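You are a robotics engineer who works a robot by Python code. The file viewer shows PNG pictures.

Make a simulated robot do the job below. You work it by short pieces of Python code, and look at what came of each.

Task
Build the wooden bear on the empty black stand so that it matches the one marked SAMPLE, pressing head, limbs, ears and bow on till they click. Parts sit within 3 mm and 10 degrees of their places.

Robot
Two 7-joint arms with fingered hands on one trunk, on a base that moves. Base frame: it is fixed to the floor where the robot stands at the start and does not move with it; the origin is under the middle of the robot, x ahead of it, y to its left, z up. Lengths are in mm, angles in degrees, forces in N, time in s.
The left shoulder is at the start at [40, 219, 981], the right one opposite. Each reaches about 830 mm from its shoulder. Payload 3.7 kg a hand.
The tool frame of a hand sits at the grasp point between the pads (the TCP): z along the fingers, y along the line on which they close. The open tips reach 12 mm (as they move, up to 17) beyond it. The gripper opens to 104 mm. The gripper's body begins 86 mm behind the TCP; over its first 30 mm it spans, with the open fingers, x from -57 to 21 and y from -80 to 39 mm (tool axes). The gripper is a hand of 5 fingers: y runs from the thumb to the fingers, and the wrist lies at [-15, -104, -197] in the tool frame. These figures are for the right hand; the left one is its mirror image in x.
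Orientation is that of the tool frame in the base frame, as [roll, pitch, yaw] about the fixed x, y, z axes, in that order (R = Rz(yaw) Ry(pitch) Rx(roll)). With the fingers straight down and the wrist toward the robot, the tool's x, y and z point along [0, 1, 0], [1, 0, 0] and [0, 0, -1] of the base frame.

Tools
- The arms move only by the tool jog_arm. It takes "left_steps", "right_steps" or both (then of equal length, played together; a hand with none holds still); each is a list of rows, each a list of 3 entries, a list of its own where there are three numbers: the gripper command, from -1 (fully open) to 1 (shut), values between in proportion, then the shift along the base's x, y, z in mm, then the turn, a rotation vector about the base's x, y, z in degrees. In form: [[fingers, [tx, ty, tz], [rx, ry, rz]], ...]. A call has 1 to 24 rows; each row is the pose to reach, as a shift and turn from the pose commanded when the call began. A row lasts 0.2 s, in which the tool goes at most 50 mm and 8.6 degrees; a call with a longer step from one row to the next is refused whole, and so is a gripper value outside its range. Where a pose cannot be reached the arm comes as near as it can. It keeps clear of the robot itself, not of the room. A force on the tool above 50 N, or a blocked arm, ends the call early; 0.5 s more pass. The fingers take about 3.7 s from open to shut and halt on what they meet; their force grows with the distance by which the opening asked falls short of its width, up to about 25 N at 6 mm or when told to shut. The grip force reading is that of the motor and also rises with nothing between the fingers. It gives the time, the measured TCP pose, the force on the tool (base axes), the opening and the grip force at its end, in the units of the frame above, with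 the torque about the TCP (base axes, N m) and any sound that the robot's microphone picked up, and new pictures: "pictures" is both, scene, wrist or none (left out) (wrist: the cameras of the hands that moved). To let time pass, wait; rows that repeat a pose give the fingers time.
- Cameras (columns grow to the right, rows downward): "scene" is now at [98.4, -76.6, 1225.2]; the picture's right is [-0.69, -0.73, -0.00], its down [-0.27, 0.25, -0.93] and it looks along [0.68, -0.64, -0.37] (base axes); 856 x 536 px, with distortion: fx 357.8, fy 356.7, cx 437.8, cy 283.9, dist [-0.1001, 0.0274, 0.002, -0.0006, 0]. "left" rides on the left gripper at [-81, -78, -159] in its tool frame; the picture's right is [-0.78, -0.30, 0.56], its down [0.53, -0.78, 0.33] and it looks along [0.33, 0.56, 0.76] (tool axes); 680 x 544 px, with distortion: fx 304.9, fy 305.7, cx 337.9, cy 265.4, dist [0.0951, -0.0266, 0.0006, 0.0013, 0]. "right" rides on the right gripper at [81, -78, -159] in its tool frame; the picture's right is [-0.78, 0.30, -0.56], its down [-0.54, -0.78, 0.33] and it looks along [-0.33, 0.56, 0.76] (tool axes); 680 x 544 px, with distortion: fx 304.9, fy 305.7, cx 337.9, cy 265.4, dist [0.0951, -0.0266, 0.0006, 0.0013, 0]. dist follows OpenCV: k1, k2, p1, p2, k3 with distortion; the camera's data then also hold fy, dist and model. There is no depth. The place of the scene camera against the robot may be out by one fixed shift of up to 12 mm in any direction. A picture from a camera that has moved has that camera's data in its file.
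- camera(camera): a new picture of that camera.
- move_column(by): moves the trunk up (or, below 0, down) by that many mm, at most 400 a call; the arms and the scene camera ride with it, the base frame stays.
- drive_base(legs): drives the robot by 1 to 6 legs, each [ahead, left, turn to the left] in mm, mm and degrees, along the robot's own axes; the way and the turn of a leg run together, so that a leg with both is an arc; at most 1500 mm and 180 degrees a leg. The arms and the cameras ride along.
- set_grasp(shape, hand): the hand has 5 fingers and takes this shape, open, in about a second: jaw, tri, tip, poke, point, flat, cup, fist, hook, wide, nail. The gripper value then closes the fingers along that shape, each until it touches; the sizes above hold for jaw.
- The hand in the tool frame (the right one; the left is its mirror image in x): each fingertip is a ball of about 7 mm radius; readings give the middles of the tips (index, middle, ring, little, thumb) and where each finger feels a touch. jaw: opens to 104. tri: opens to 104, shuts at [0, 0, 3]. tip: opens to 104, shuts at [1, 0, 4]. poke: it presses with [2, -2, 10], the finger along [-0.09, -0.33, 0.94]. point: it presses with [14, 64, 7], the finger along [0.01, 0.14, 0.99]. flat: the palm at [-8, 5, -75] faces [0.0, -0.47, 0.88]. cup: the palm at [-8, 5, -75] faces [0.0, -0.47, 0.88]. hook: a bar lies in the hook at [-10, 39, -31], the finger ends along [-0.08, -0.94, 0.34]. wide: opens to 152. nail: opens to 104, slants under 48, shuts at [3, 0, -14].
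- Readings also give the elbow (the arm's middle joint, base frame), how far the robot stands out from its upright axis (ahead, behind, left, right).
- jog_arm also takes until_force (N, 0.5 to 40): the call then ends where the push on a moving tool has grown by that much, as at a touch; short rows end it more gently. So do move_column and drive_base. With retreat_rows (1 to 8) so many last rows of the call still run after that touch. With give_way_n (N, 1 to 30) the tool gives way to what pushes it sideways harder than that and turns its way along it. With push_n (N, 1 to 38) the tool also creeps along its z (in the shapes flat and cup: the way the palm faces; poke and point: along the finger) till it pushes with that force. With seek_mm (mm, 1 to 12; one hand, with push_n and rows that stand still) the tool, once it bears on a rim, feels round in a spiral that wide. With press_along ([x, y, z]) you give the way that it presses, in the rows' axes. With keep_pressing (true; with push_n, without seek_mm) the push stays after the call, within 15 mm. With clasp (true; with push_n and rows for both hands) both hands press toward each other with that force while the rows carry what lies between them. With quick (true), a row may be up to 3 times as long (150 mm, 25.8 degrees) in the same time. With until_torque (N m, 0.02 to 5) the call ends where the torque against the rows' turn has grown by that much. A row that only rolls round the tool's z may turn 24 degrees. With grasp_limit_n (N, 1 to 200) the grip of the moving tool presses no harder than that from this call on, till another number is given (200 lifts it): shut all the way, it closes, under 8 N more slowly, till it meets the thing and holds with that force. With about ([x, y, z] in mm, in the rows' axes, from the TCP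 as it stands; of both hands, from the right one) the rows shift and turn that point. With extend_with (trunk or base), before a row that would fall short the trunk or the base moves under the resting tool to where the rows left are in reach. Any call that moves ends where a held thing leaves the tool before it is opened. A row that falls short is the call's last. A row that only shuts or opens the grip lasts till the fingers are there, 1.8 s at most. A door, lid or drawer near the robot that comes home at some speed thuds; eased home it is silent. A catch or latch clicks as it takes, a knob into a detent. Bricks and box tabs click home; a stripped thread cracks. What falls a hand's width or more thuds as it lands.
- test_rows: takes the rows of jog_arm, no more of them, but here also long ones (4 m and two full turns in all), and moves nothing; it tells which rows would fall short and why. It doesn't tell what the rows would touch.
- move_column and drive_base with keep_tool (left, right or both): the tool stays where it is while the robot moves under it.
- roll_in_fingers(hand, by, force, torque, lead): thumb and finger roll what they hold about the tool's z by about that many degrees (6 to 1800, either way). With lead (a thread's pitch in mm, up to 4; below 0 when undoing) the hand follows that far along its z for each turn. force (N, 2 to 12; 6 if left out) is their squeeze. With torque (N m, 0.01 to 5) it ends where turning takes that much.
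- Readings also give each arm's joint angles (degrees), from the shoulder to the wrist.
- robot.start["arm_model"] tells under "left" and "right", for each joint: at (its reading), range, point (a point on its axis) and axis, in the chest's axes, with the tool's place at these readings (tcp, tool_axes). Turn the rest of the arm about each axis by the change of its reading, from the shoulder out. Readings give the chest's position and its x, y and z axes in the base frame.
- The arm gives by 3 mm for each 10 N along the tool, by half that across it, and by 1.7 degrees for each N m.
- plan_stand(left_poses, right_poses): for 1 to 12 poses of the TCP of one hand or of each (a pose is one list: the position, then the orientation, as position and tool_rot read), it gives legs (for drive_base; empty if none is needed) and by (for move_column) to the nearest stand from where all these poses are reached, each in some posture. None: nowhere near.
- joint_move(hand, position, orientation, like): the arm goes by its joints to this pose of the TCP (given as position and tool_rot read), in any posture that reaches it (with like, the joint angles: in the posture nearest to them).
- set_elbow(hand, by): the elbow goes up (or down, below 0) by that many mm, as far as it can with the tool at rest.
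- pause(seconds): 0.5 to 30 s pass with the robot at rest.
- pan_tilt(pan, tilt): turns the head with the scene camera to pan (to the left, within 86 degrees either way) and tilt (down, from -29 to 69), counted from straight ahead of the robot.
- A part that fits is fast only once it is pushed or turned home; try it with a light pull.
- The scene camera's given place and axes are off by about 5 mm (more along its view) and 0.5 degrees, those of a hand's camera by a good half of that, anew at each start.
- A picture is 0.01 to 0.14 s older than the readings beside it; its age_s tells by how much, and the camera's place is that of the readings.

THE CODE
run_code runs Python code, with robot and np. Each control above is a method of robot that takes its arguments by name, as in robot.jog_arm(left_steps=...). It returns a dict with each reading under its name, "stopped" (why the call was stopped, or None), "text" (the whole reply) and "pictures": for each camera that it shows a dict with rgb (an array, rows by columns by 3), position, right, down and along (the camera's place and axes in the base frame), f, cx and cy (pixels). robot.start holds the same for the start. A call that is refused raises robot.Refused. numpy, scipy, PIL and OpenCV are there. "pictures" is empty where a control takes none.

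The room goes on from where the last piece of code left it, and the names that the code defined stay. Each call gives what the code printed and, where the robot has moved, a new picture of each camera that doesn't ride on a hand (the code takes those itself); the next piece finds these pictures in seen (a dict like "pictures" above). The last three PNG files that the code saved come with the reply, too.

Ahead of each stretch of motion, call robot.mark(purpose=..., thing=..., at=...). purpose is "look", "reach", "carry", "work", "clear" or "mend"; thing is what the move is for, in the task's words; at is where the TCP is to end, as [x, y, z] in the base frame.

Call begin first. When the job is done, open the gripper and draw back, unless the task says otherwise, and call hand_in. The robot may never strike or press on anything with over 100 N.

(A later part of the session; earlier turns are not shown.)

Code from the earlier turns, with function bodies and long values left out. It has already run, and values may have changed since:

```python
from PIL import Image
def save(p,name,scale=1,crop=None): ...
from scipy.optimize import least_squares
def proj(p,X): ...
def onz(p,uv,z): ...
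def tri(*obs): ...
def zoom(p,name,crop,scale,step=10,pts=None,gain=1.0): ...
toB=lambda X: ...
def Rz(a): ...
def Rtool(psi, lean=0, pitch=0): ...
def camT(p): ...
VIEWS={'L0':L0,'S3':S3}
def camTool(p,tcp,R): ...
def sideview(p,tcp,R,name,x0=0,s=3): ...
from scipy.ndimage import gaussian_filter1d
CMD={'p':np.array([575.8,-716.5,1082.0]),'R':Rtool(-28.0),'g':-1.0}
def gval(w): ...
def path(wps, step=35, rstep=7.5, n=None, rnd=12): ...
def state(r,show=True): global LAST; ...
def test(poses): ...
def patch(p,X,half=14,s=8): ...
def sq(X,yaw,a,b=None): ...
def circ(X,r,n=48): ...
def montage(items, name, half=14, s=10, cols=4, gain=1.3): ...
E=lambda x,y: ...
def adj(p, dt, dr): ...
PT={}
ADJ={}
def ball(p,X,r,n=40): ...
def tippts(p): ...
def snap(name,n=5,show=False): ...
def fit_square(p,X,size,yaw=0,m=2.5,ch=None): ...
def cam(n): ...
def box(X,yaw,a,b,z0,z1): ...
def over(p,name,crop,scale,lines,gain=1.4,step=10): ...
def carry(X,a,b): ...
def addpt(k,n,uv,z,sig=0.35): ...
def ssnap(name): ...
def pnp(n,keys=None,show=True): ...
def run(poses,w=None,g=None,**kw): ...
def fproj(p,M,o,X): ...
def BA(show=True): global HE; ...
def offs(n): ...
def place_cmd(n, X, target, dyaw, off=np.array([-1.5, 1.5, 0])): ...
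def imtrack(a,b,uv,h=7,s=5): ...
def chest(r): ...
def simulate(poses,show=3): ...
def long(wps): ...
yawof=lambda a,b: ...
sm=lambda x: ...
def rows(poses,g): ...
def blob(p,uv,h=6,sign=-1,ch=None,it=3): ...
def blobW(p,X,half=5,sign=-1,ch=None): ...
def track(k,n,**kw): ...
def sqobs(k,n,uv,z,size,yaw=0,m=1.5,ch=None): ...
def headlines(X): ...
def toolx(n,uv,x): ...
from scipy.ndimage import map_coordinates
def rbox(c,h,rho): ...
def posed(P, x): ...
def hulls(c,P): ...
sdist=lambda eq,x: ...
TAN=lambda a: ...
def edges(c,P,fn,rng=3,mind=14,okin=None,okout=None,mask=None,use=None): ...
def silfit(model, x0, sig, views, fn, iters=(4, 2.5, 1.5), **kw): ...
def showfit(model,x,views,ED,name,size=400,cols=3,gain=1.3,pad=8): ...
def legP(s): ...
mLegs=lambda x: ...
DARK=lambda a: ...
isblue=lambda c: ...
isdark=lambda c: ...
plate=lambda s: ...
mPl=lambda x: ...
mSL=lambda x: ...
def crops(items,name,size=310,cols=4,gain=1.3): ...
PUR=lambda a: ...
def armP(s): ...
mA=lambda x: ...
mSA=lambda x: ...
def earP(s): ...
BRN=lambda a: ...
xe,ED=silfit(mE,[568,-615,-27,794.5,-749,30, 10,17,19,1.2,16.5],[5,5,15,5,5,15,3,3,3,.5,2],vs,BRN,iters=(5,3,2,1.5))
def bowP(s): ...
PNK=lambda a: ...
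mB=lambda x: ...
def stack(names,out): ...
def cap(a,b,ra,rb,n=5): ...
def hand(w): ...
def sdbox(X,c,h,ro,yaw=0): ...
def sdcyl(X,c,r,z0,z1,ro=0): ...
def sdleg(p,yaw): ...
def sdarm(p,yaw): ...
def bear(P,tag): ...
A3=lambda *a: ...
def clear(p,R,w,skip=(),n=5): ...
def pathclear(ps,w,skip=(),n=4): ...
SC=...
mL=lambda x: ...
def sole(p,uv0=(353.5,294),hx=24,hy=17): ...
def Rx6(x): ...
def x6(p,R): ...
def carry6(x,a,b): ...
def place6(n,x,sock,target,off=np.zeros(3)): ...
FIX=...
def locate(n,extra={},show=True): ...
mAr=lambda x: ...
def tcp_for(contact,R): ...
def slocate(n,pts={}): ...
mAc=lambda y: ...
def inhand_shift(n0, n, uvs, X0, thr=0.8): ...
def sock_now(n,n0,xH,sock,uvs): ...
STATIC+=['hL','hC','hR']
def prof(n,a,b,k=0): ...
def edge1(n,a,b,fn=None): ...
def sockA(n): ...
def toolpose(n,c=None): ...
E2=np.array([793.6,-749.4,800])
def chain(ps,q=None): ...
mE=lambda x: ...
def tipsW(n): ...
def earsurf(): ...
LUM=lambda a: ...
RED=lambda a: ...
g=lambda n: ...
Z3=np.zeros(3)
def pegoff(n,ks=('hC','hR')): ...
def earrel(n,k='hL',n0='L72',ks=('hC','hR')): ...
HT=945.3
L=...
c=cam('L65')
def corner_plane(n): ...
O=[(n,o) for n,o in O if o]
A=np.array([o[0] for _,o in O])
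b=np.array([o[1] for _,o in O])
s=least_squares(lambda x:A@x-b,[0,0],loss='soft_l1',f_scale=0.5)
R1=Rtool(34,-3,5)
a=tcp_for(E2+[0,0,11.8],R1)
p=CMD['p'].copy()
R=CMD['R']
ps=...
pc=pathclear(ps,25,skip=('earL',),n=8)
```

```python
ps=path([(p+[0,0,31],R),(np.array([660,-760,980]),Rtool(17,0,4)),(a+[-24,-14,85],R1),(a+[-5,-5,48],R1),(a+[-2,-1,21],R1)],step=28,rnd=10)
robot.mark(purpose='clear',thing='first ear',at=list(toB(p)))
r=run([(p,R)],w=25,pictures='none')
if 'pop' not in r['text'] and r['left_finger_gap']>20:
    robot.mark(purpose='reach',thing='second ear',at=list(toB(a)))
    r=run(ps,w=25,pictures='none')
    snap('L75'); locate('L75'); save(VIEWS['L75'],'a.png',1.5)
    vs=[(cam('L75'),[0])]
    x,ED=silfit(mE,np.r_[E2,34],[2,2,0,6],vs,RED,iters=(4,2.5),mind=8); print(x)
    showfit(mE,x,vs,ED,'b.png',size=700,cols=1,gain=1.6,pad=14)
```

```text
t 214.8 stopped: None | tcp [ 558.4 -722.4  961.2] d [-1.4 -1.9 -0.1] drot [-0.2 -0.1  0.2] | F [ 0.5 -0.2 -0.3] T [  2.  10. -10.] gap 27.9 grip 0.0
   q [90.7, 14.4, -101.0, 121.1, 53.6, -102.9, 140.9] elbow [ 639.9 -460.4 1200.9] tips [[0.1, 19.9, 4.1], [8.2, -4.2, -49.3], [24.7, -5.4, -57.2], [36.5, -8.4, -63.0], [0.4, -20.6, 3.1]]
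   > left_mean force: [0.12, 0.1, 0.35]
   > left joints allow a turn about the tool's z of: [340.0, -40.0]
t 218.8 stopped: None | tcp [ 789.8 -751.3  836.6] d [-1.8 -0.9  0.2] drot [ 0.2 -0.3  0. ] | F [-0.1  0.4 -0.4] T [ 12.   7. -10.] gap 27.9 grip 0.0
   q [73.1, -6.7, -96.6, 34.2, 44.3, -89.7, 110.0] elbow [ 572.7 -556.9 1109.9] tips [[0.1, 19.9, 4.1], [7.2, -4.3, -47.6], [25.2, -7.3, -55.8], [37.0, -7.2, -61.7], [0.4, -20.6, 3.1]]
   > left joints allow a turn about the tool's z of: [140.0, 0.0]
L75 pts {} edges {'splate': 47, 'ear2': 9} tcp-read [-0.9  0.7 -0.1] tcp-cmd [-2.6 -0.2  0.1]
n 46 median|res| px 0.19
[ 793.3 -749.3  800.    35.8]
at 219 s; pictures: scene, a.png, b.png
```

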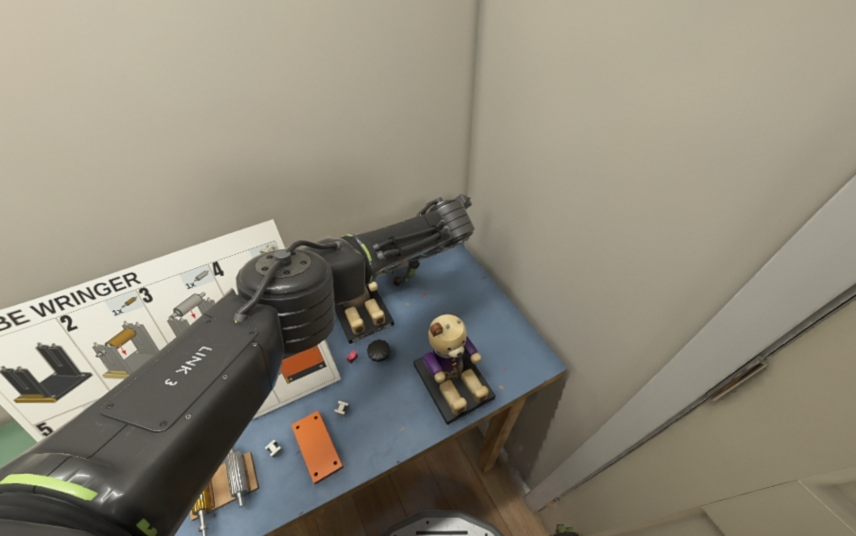

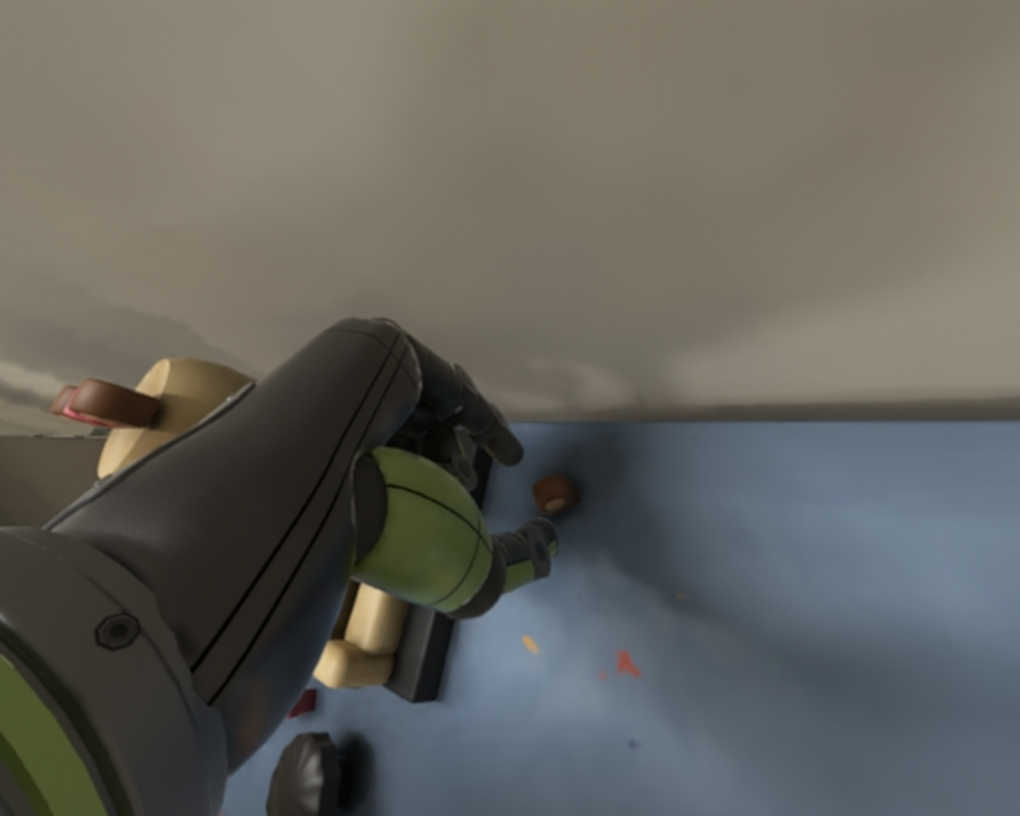

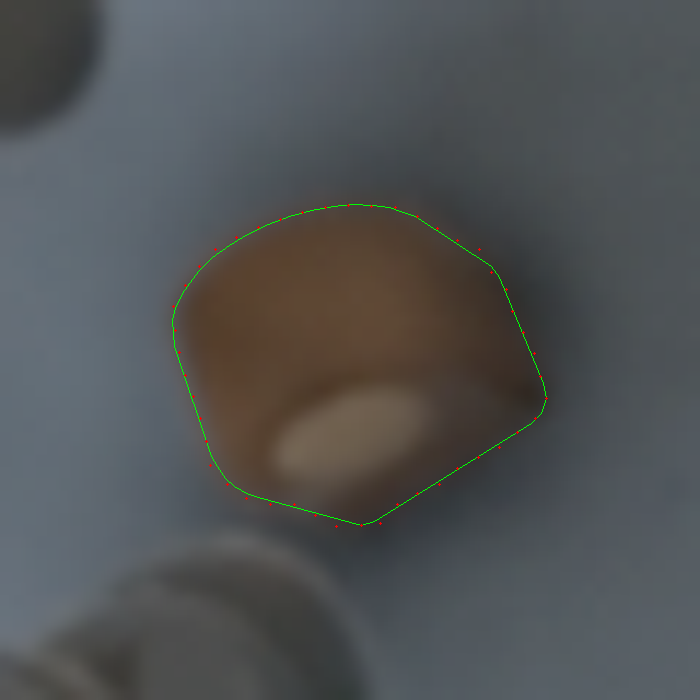

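```python
print({k:PT[k] for k in STATIC})
E2=np.array([793.3,-749.3,800]); R1=Rtool(37,-3,5); a=tcp_for(E2+[0,0,11.8],R1)+[2.5,0.7,0]
print(clear(a-[2.5,0.3,0],R1,21,('ear2',),5))
Rm=Rtool(35.5,-3,5)
r=run([(a+[-1,-0.5,13],Rm),(a+[0,0,6],R1),(a,R1)],g=[gval(25),gval(25),gval(21)],until_force=3,pictures='none')
snap('L76'); locate('L76')
print((tipsW('L76')-E2)@Rz(35))
vs=[(cam('L76'),[0])]; showfit(mE,np.r_[E2,35.3],vs,None,'a.png',size=800,cols=1,gain=1.6,pad=25); save(VIEWS['L76'],'b.png',1.5)
```

```text
{'pegL': array([ 517.4, -721.5,  824.4]), 'pegR': array([ 517.6, -763.5,  824.4]), 'spot': array([ 483.5, -812.6,  799.9]), 'dot': array([ 620.1, -769.6,  799.9]), 'dot2': array([ 676.2, -803.6,  799.9]), 'sp4': array([ 499.7, -626.9,  799.8]), 'shL': array([ 558.7, -708.4,  874.7]), 'hL': array([ 558.3, -722.7,  950.6]), 'hC': array([ 558.4, -742.2,  950.7])}
[(3.9, 'ttip', 'table'), (6.9, 'itip', 'table'), (9.5, 'index', 'wallB'), (10.3, 'curl', 's_armR'), (11.3, 'curl', 's_stubs')]
t 220.2 stopped: None | tcp [ 794.5 -748.2  815.3] d [-1.3  0.4 -0.1] drot [ 0.1 -0.5 -0.2] | F [-1.2 -1.6 -0.2] T [-17.  14.  10.] gap 21.4 grip 0.0
   q [70.3, -13.4, -96.4, 18.7, 43.6, -84.3, 107.2] elbow [ 544.4 -582.4 1099.7] tips [[-1.4, 13.3, 2.5], [9.3, -3.5, -48.0], [25.2, -7.3, -55.8], [35.9, -8.5, -62.5], [-1.6, -13.2, 1.9]]
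   > left joints allow a turn about the tool's z of: [100.0, 0.0]
L76 pts {} edges {'splate': 61, 'ear2': 0} tcp-read [-0.4  0.5 -0.6] tcp-cmd [-1.7  0.8 -0.7]
[[ 15.    0.   13.4]
 [-11.4  -1.1  11.5]]
at 220 s; pictures: scene, a.png, b.png
```

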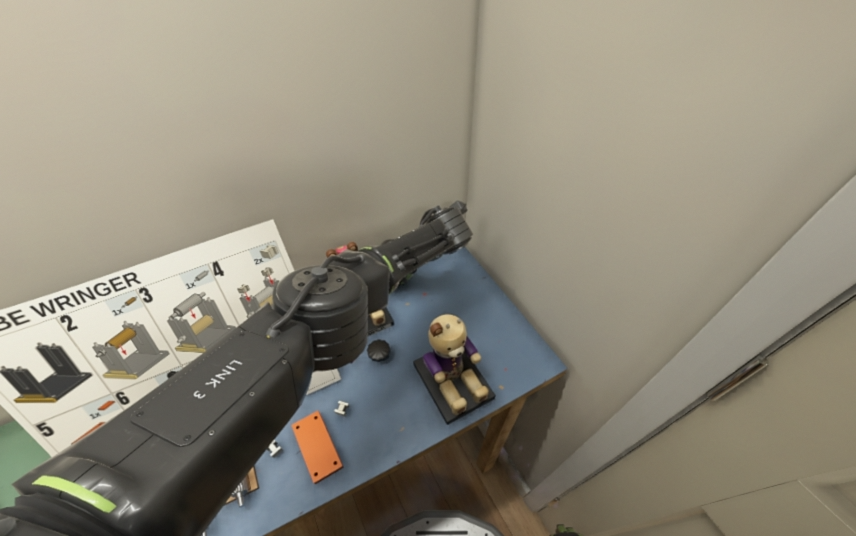

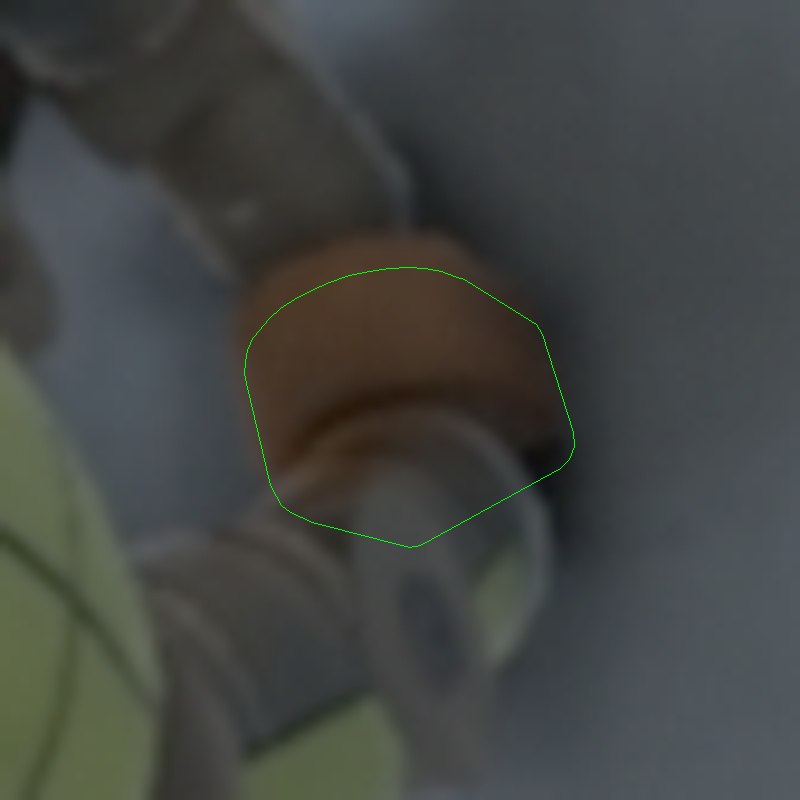

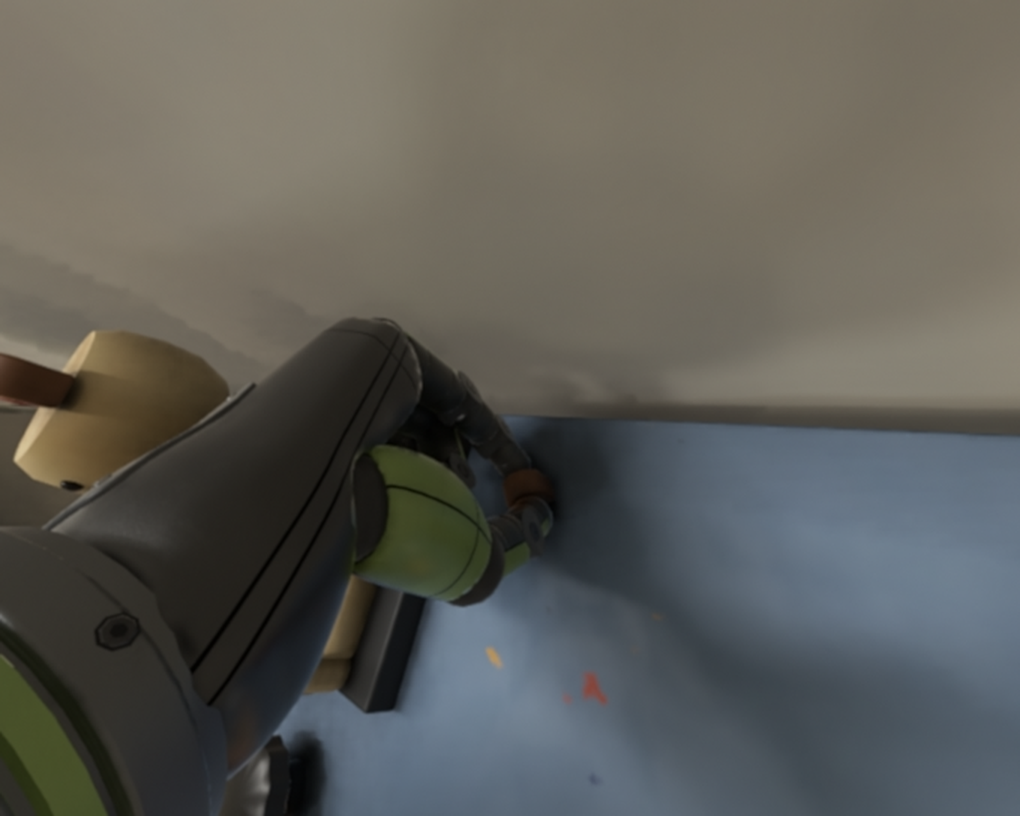

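```python
p=CMD['p'].copy(); R=CMD['R']
r=run([(p,R)]*3,g=1,grasp_limit_n=16,pictures='none')
FIX.pop('ear2',None)
snap('L77'); locate('L77')
print((tipsW('L77')-E2)@Rz(35))
vs=[(cam('L76'),[0]),(cam('L77'),[0])]; showfit(mE,np.r_[E2,35.3],vs,None,'a.png',size=640,cols=2,gain=1.8,pad=14)
def blob(n,uv,fn,h=9):
    a=fn(VIEWS[n]['rgb'].astype(float)); x,y=map(int,uv); w=a[y-h:y+h+1,x-h:x+h+1]; w=np.clip(w-np.median(w)-0.25*(w.max()-np.median(w)),0,None); Y,X=np.mgrid[y-h:y+h+1,x-h:x+h+1]
    return np.array([(w*X).sum(),(w*Y).sum()])/w.sum()
P_t=onz(cam('L75'),blob('L75',(354,429),TAN),800); P_r=onz(cam('L75'),blob('L75',(418,443),TAN,12),800)
for n in ('L65','L66','L69','L70','L72','L75','L76','L77'):
    print(n,[onz(cam(n),blob(n,proj(cam(n),P)[0],TAN,12),800) for P in (P_t,P_r)])
```

```text
t 222.2 stopped: None | tcp [ 794.5 -748.2  815.4] d [-1.3  0.4 -0. ] drot [ 0.1 -0.5 -0.2] | F [-0.1  0.2  0.2] T [-41.  -0.   0.] gap 10.7 grip 15.8
   q [70.3, -13.4, -96.4, 18.7, 43.6, -84.3, 107.2] elbow [ 544.4 -582.4 1099.7] tips [[-1.1, 10.8, 3.6], [8.6, -4.6, -56.7], [24.7, -7.6, -63.5], [36.4, -7.1, -68.5], [-0.4, -9.6, 1.6]]
   > left_mean force: [0.0, -0.04, 0.0]
   > left_touch: [[-1.0, 7.2, 3.1], -, -, -, [0.2, -4.0, 2.0]]
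   > left joints allow a turn about the tool's z of: [100.0, 0.0]
L77 pts {} edges {'splate': 63} tcp-read [-0.4  0.5 -0.6] tcp-cmd [-1.7  0.8 -0.6]
[[12.6  0.3 12.3]
 [-7.9  0.2 12.3]]
L65 [array([ 734.3, -745.9,  800. ]), array([ 737.6, -795.7,  800. ])]
L66 [array([ 731.5, -744.9,  800. ]), array([ 737.7, -788.4,  800. ])]
L69 [array([ 732. , -745.1,  800. ]), array([ 738.3, -788.6,  800. ])]
L70 [array([ 731.9, -745.2,  800. ]), array([ 738.3, -788.5,  800. ])]
L72 [array([ 731.1, -745.3,  800. ]), array([ 737.5, -788.6,  800. ])]
L75 [array([ 731.2, -744.9,  800. ]), array([ 737.3, -788.6,  800. ])]
L76 [array([ 731.1, -744.7,  800. ]), array([ 737.3, -788.3,  800. ])]
L77 [array([ 731.1, -744.7,  800. ]), array([ 737.3, -788.3,  800. ])]
at 222 s; pictures: scene, a.png
```

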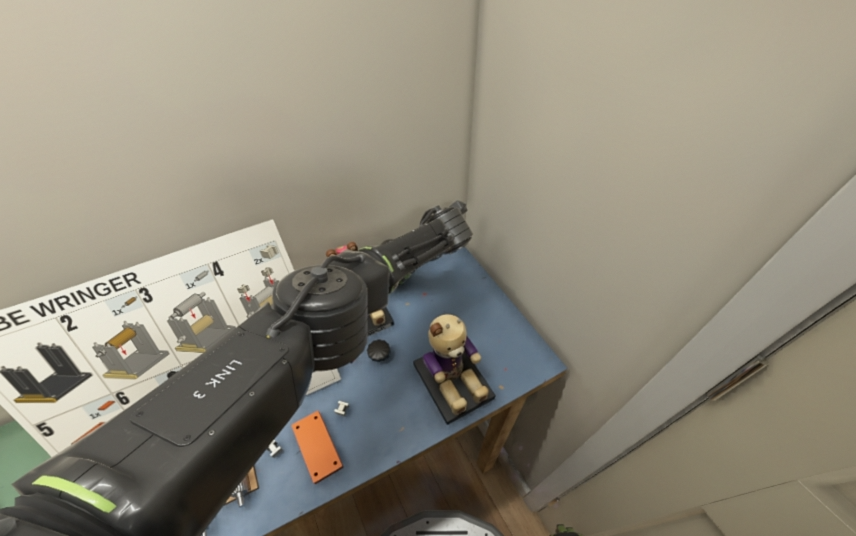

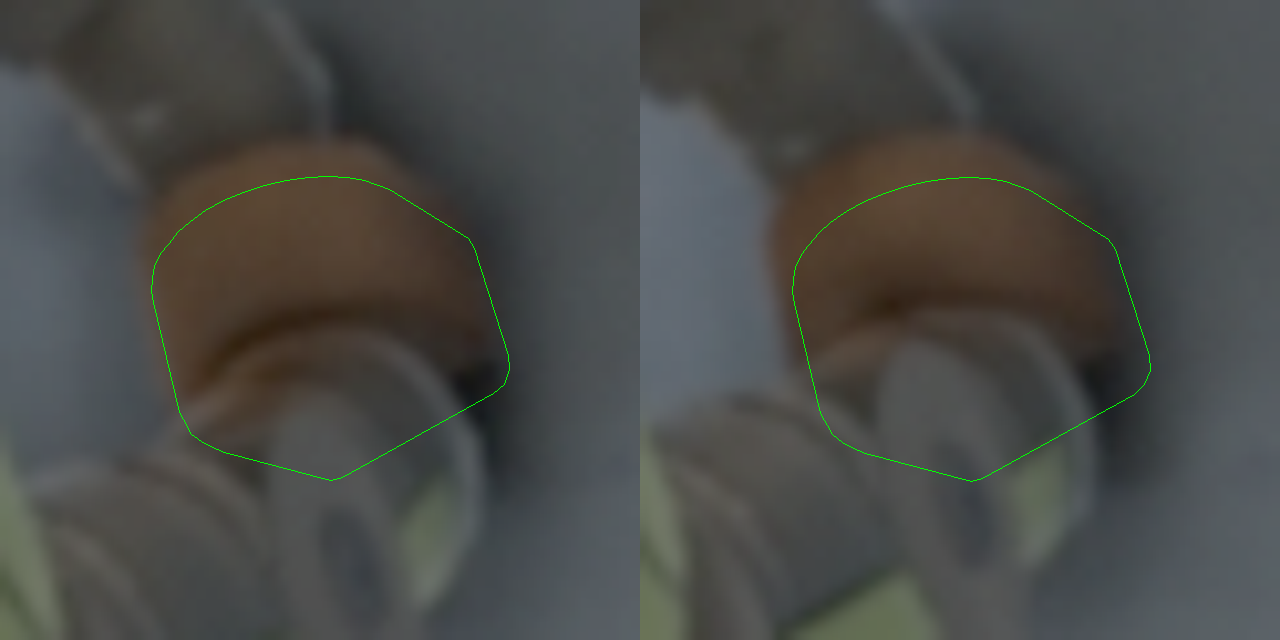

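```python
def fitheld(n,x0,sig=[2,2,0,4],model=None,fn=None,lim=4):
    model=model or mE; fn=fn or RED
    c=cam(n); ctr=proj(c,np.array(x0[:3])+[0,0,10])[0]; th=proj(c,tipsW(n)[1])[0]; dr=(th-ctr)/np.linalg.norm(th-ctr)
    vs=[(c,[0],lambda q:(q-ctr)@dr<lim)]
    x,ED=silfit(model,x0,sig,vs,fn,iters=(3.5,2.5),mind=8); showfit(model,x,vs,ED,'t.png',size=600,cols=1,gain=1.7); return x,Image.open('t.png').copy()
x76,i1=fitheld('L76',np.r_[E2+Rz(35)@[1.5,0,0],35]); x77,i2=fitheld('L77',np.r_[E2+Rz(35)@[2.5,0.3,0],34])
print(x76,x77,(x77[:3]-E2)@Rz(35))
p,R=toolpose('L77'); print('touch mid',(p+R@[-0.4,1.6,2.5]-x77[:3])@Rz(35))
im=Image.new('RGB',(1200,600)); im.paste(i1,(0,0)); im.paste(i2,(600,0)); im.save('a.png')
g=lambda n: Image.fromarray(np.clip((LUM(VIEWS[n]['rgb'].astype(float))-8)*5,0,255).astype(np.uint8)).crop((330,302,380,352)).resize((640,640),Image.BICUBIC)
im=Image.new('L',(1280,640)); im.paste(g('L76'),(0,0)); im.paste(g('L77'),(640,0)); im.save('b.png')
SC.pop('ear2',None)
xH=np.r_[x77,0,0]
t,Rt=place6('L77',xH,Z3,PT['hR']+[0,0.3,6],np.array([-1.0,-0.5,-1.0])); print(t)
p=CMD['p'].copy(); R=CMD['R']
ps=path([(p+[-4,-4,30],R),(p+[-30,-15,95],R),(np.array([660,-766,975]),Rz(12)@Rt),(t+[25,0,6],Rt),(t,Rt)],step=28,rnd=14)
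for q,_ in ps: print(q)
ok=test(ps); pc=pathclear(ps,11,n=6); print(pc)
```

```text
n 29 median|res| px 0.15
n 28 median|res| px 0.25
[ 795.2 -747.3  800.    35.5] [ 795.6 -746.1  800.    34.9] [3.8 1.3 0. ]
touch mid [-0.4 -0.8 12.5]
[ 556.9 -761.6  972.7]
[ 794.  -750.4  828.9]
[ 787.8 -754.3  855.2]
[ 777.8 -758.5  880.4]
[ 766.9 -762.5  904.9]
[ 746.9 -764.   922. ]
[ 723.5 -764.6  936.3]
[ 700.  -765.1  950.6]
[ 676.6 -765.6  964.9]
[ 651.9 -765.5  974.9]
[ 624.7 -764.   976.7]
[ 597.3 -762.5  978. ]
[ 570.2 -761.6  975.8]
[ 556.9 -761.6  972.7]
every row is in reach
[(9.9, 0, 'index', 'wallB'), (10.0, 0, 'palm', 'wallB'), (11.0, 0, 'ttip', 'table'), (12.2, 12, 'ttip', 'head'), (13.5, 0, 'curl', 's_armR'), (14.0, 12, 'itip', 'head')]
at 222 s; pictures: scene, t.png, a.png, b.png
```

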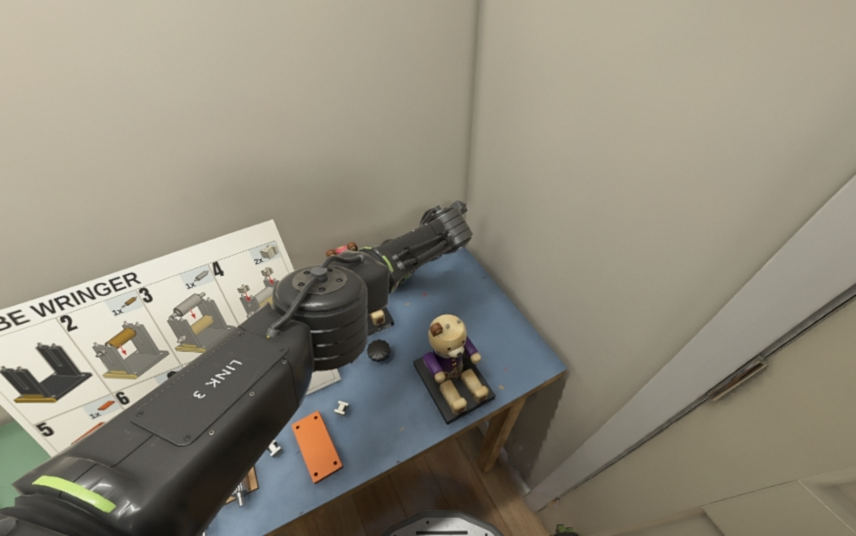

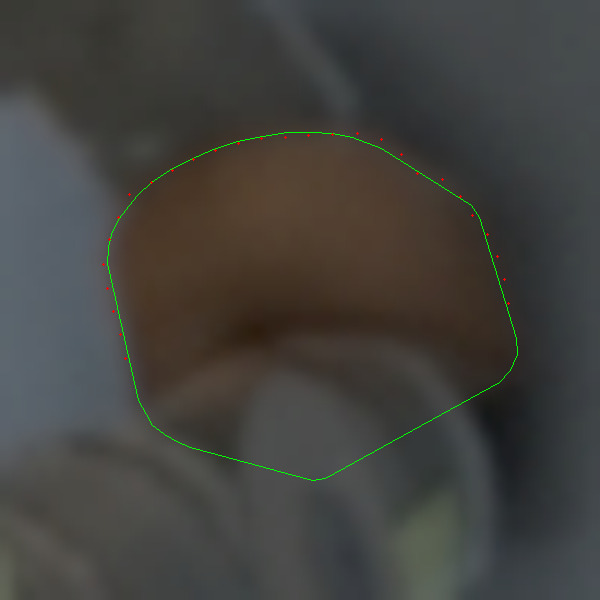

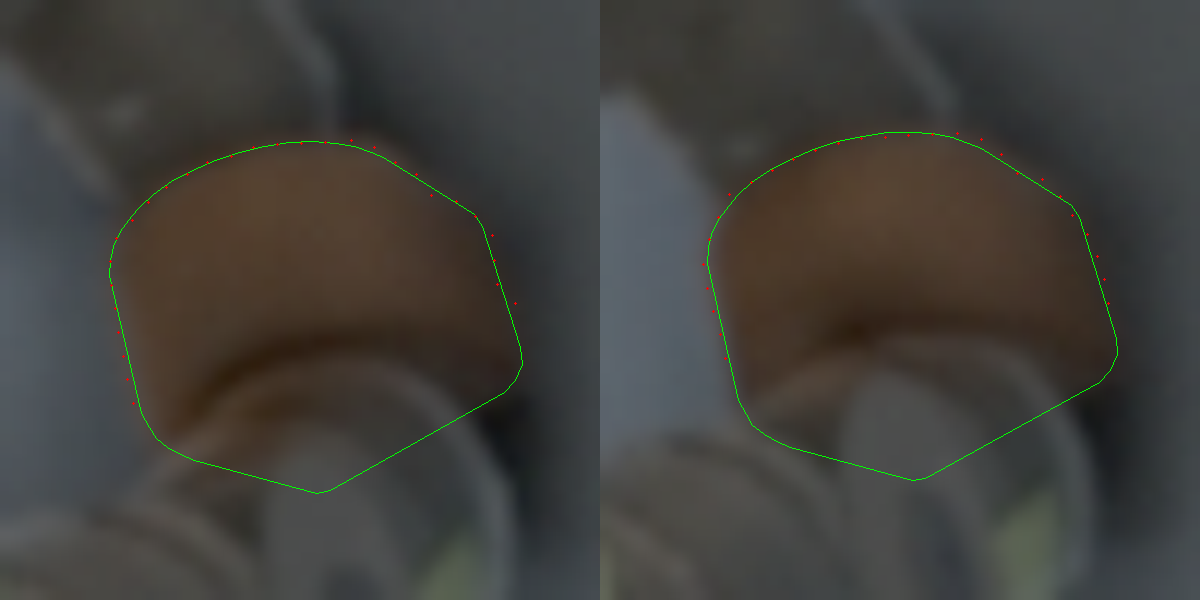

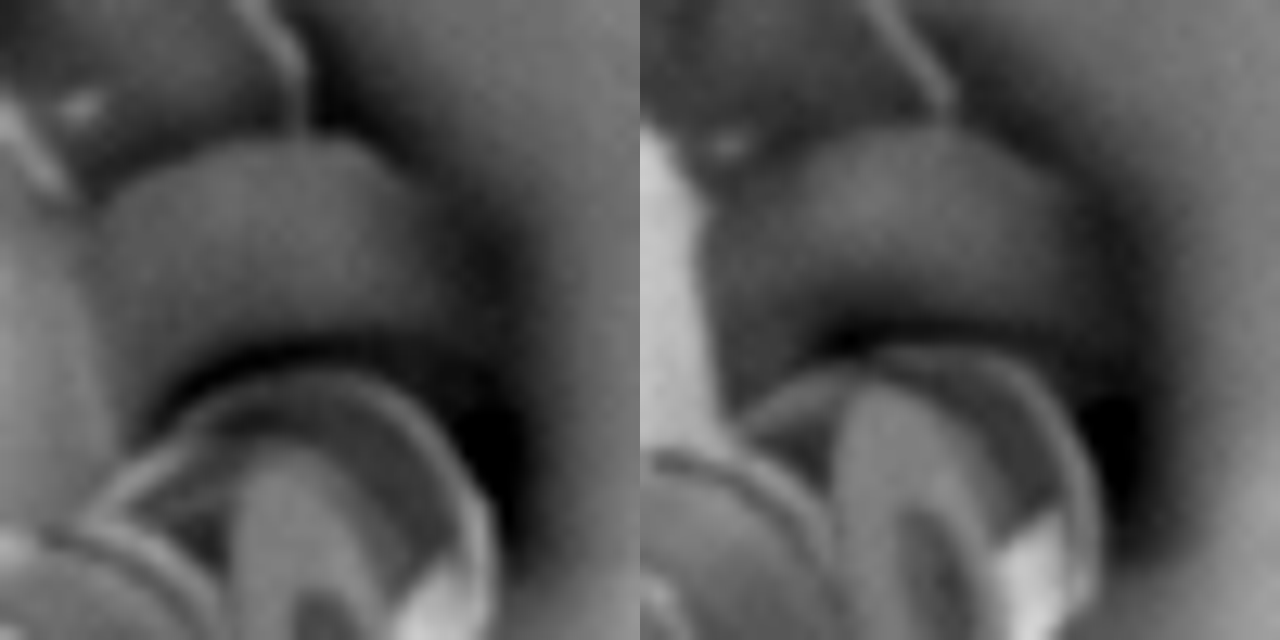

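```python
xH=np.r_[x77[:3]-Rz(35)@[0.3,0,0],34.4,0,0]
t,Rt=place6('L77',xH,Z3,PT['hR']+[0.5,0.3,6],np.array([-1.0,-0.5,-1.0]))
ps=path([(p+[-4,-4,30],R),(p+[-30,-15,95],R),(np.array([660,-766,975]),Rz(12)@Rt),(t+[25,0,6],Rt),(t,Rt)],step=28,rnd=14)
robot.mark(purpose='carry',thing='second ear',at=list(toB(t-[0,0,11])))
r=run(ps,pictures='none'); snap('L78'); locate('L78'); save(VIEWS['L78'],'a.png',1.5)
xx=carry6(xH,cam('L77'),cam('L78')); print(xx)
showfit(mE,xx,[(cam('L78'),[0])],None,'b.png',size=800,cols=1,gain=1.4,pad=25)
montage([(k,cam('L78'),PT[k],[sq(PT[k],0,4.3)]) for k in ('hL','hC','hR')],'c.png',half=8,s=20,cols=3)
print(pegoff('L78',('hC',)).round(2).tolist())
```

```text
t 225.4 stopped: None | tcp [ 558.1 -763.1  971.4] d [ 0.4 -1.4 -1.3] drot [ 0.1 -0.3  0. ] | F [ 0.3  0.  -0.6] T [ 5. 19. 20.] gap 10.8 grip 15.8
   q [97.8, -1.0, -105.1, 103.2, 65.8, -105.1, 132.7] elbow [ 603.  -539.4 1241.9] tips [[-1.1, 10.8, 3.6], [8.3, -3.1, -59.7], [25.5, -5.6, -66.4], [37.9, -4.9, -71.2], [-0.9, -9.4, 2.0]]
   > left_touch: [[-1.3, 6.4, 2.6], -, -, -, [-1.0, -3.4, 2.1]]
   > left joints allow a turn about the tool's z of: [280.0, -60.0]
L78 pts {'spot': 0.1, 'dot': 0.1, 'dot2': 0.2, 'sp4': 0.2} edges {'plate': 78, 'splate': 53, 'legL': 84, 'legR': 100, 'armR': 34, 'armL': 35} tcp-read [-0.9  0.6 -1.2] tcp-cmd [-0.5 -0.8 -2.5]
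[ 559.1 -761.9  955.3    0.    -0.     0.2]
[[-0.07, -1.3, 0.0]]
at 225 s; pictures: scene, a.png, b.png, c.png
```

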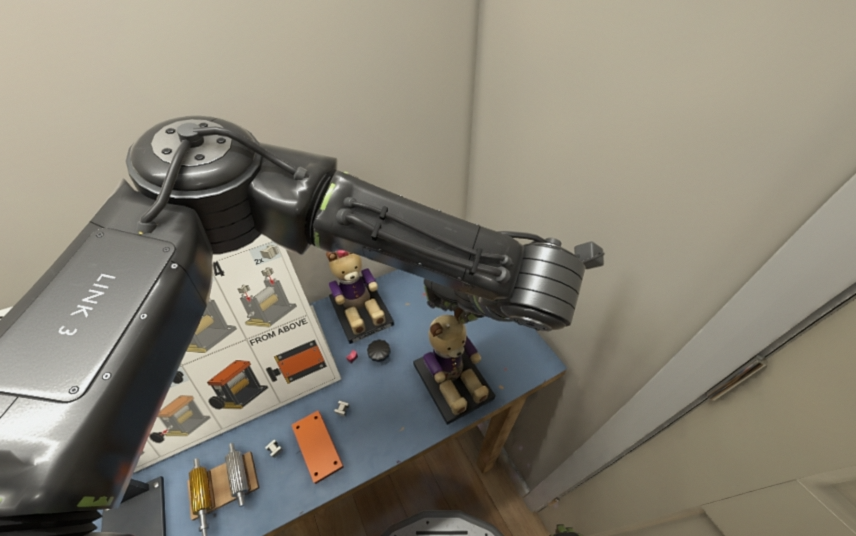

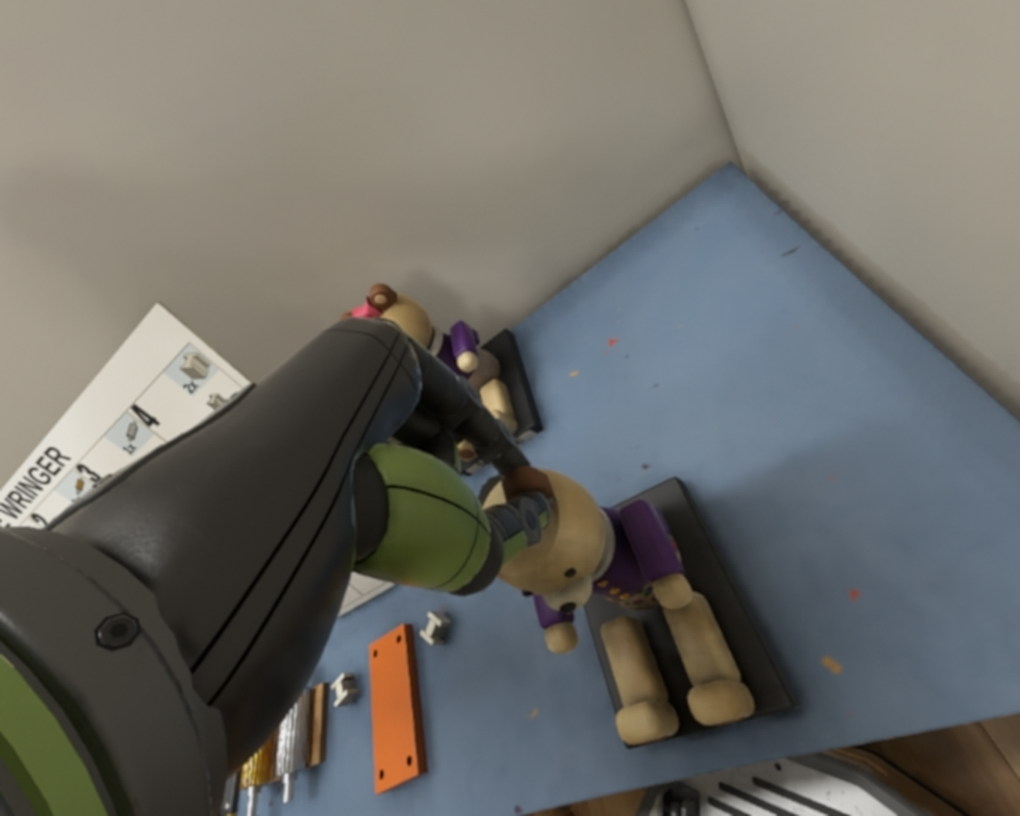

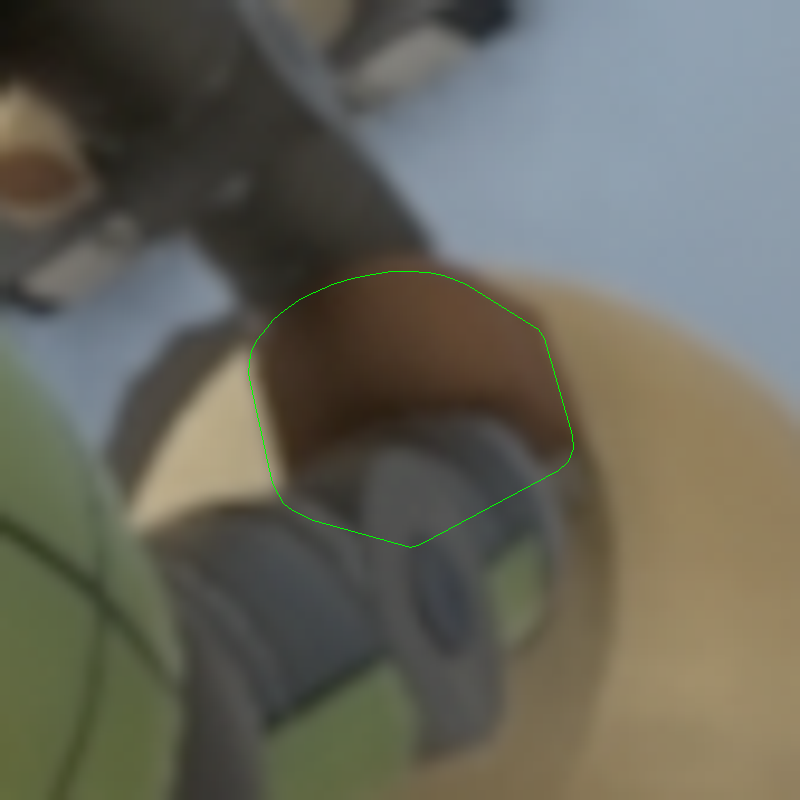

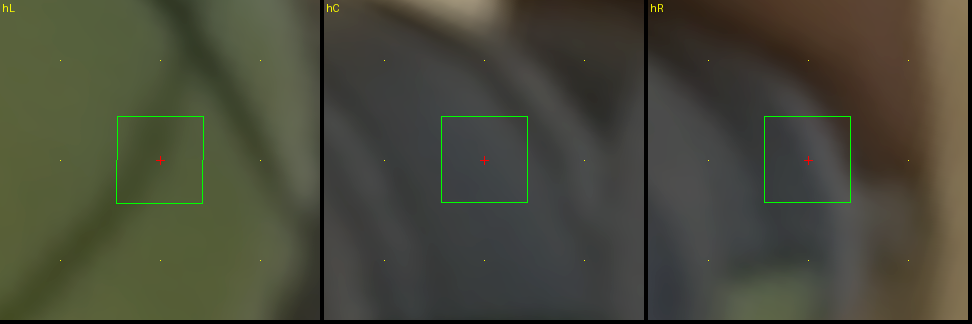

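```python
DK=lambda a:-(a[...,0])
print([k for k in PT])
obs={'L66':(426,287),'L67':None,'L68':None}
X0=np.array([533,-753,925.])
# right eye from earlier views
guess={'L66':(426,287),'L65':(637,70),'L72':(426,366),'L78':(380,381)}
uvE={n:blob(n,uv,DK,6 if n!='L65' else 12) for n,uv in guess.items()}
EY,e=tri(*[(cam(n),uvE[n]) for n in ('L66','L78','L65')]); print(EY,e)
montage([(n,cam(n),EY,[]) for n in ('L66','L67','L68','L72','L58','L60','L61','L78')],'a.png',half=7,s=20,cols=4)
P=PT['hR']; L=[sq(P,0,4.3),sq(P-[0,0,5.3],0,4.3)]+[np.array([q,q-[0,0,5.3]]) for q in sq(P,0,4.3)]
over(cam('L78'),'b.png',(345,310,385,350),20,L,gain=1.5)
```

```text
['pegL', 'pegR', 'post', 'hips', 'collar', 'torso', 'tpL', 'tpR', 'sBL', 'sBR', 'sFR', 'sFL', 'spot', 'corner', 'ear2', 'hpL', 'pstep', 'pbase', 'red', 'red2', 'sp3', 'tFR', 'mFL', 'mFR', 'hx0', 'hx1', 'hx2', 'hx3', 'b1', 'b2', 'b3', 'hpR', 'hpC', 'dot', 'scr', 'dot2', 'rst', 'sp4', 'shL', 'shR', 'hL', 'hC', 'hR']
[ 531.  -754.7  931.3] [0.1, 0.1, 0.2]
at 225 s; pictures: a.png, b.png
```

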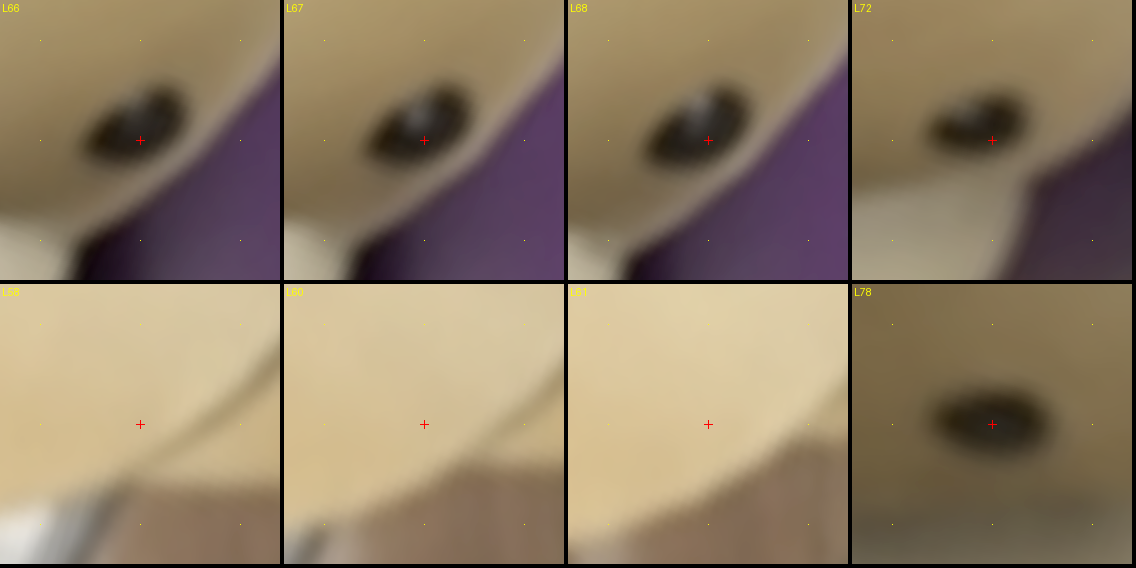

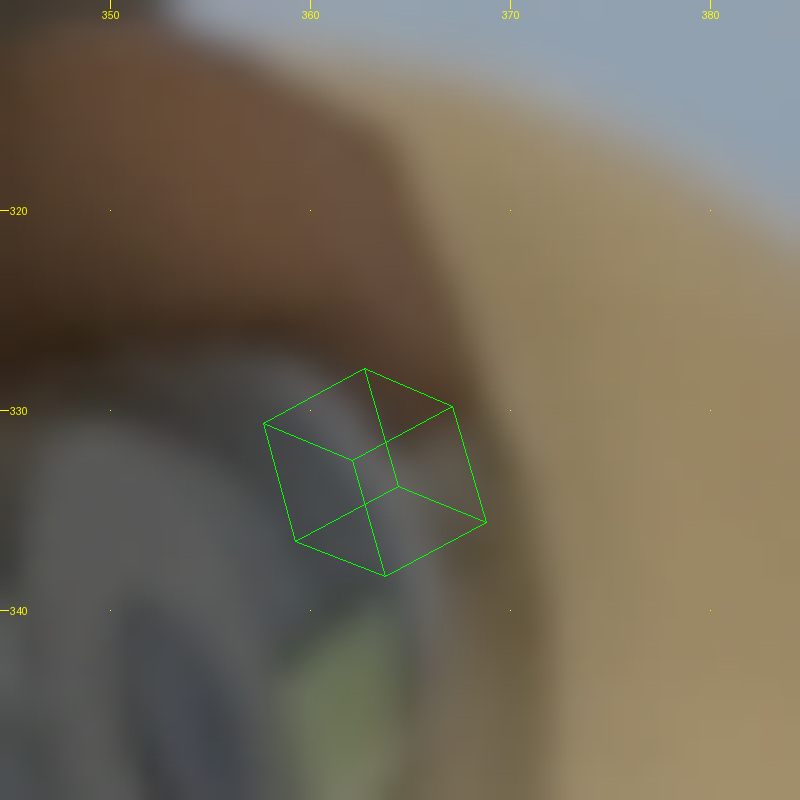

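```python
xH2=carry6(xH,cam('L77'),cam('L78'))+[0.1,-0.3,0,0,0,0]
rel=lambda n:carry6(xH2,cam('L78'),cam(n))[:3]-PT['hR']-[0,0.1,0]
p=CMD['p'].copy(); R=CMD['R']
r=run([(p+[-0.5,0.3,-2],R),(p+[-0.8,0.4,-4.2],R)],until_force=3.5,pictures='none')
snap('L79'); locate('L79'); d=rel('L79'); print(d)
if np.hypot(*d[:2])<1.6 and not r['stopped']:
    p=CMD['p'].copy()-[0.85*d[0],0.85*d[1],0]
    robot.mark(purpose='work',thing='second ear',at=list(toB(p-[0,0,d[2]+6])))
    r=run([(p+[0,0,-z],R) for z in np.linspace(0.5,d[2]+7.7,7)],until_force=3.5,pictures='none')
    snap('L80'); locate('L80'); print(rel('L80'))
    showfit(mE,carry6(xH2,cam('L78'),cam('L80')),[(cam('L80'),[0])],None,'b.png',size=800,cols=1,gain=1.4,pad=25)
```

```text
t 226.2 stopped: None | tcp [ 556.5 -762.8  967.2] d [-0.3 -1.6 -1.3] drot [ 0.1 -0.3  0. ] | F [-0.6 -0.1 -0.5] T [-22.  -5.  30.] gap 10.8 grip 15.9
   q [97.3, -1.3, -105.3, 103.2, 65.5, -105.2, 133.2] elbow [ 602.8 -535.9 1238.1] tips [[-1.1, 10.8, 3.6], [8.3, -3.1, -59.7], [25.5, -5.6, -66.4], [37.9, -4.9, -71.2], [-0.9, -9.4, 2.0]]
   > left_touch: [[-0.8, 7.1, 2.6], -, -, -, [-1.2, -3.9, 2.2]]
   > left joints allow a turn about the tool's z of: [280.0, -50.0]
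L79 pts {'spot': 0.1, 'dot': 0.0, 'dot2': 0.0, 'sp4': 0.2} edges {'plate': 83, 'splate': 52, 'legL': 87, 'legR': 100, 'armR': 36, 'armL': 36} tcp-read [-1.2  0.3 -0.6] tcp-cmd [-1.6 -1.3 -1.9]
[-0.8 -0.5  0.9]
t 228.1 stopped: None | tcp [ 554.7 -761.2  959.9] d [-2.9 -0.4  0. ] drot [ 0.1 -0.2  0.2] | F [-0.5  2.1  2.3] T [51. -2. 90.] gap 8.8 grip 16.1
   q [96.5, -1.4, -106.0, 103.0, 64.7, -104.9, 133.5] elbow [ 601.1 -539.6 1233.2] tips [[-9.1, 10.5, 3.9], [8.3, -3.1, -59.7], [25.5, -5.6, -66.4], [37.9, -4.9, -71.2], [-0.9, -9.4, 2.0]]
   > left_touch: [[-7.0, 6.3, 2.5], -, -, -, [-1.9, -3.6, 3.3]]
   > left joints allow a turn about the tool's z of: [100.0, -50.0]
L80 pts {'spot': 0.1, 'dot': 0.1, 'dot2': 0.1, 'sp4': 0.2} edges {'plate': 80, 'splate': 50, 'legL': 82, 'legR': 101, 'armR': 28, 'armL': 35} tcp-read [ 1.3  0.  -0.9] tcp-cmd [-1.6 -0.4 -0.8]
[-0.1  0.8 -6.6]
at 228 s; pictures: scene, b.png
```

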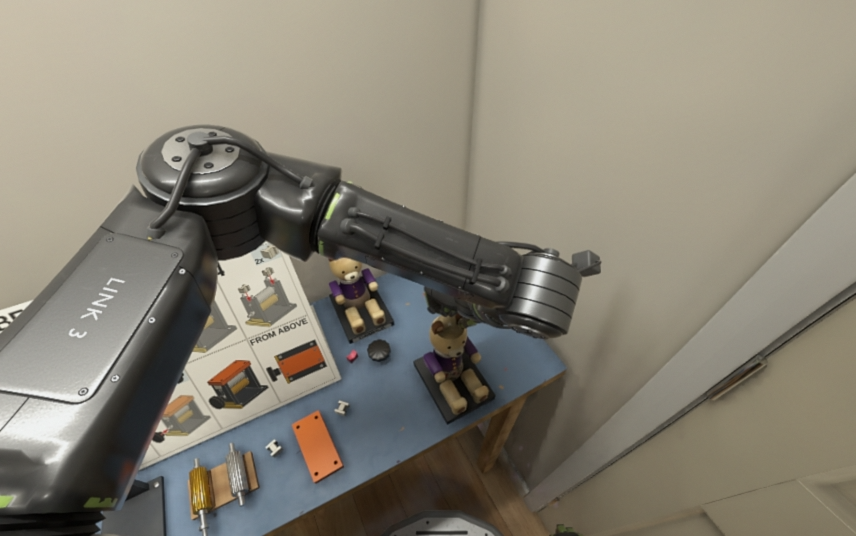

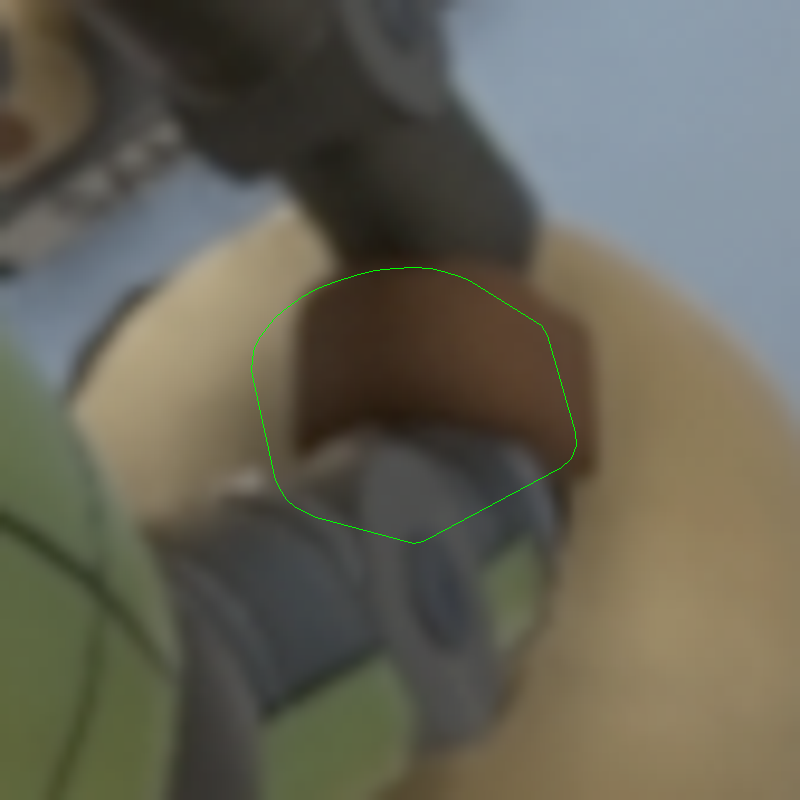

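```python
print([k for k in VIEWS if k.startswith('S')])
g=lambda n: Image.fromarray((255*(VIEWS[n]['rgb']/255.)**(1/1.6)).astype(np.uint8)).crop((322,296,386,360)).resize((640,640),Image.BICUBIC)
im=Image.new('RGB',(1280,640)); im.paste(g('L79'),(0,0)); im.paste(g('L80'),(640,0)); im.save('a.png')
rs=[robot.camera(camera='scene') for _ in range(8)]; S=dict(rs[-1]['pictures']['scene']); S['rgb']=np.mean([q['pictures']['scene']['rgb'].astype(float) for q in rs],0).round().astype(np.uint8)
zoom(S,'b.png',(415,290,485,360),13,gain=1.7)
print(rs[-1]['text'][:600])
```

```text
['S3', 'S5', 'S35', 'S58']
taken
at 228 s; pictures: a.png, b.png
```

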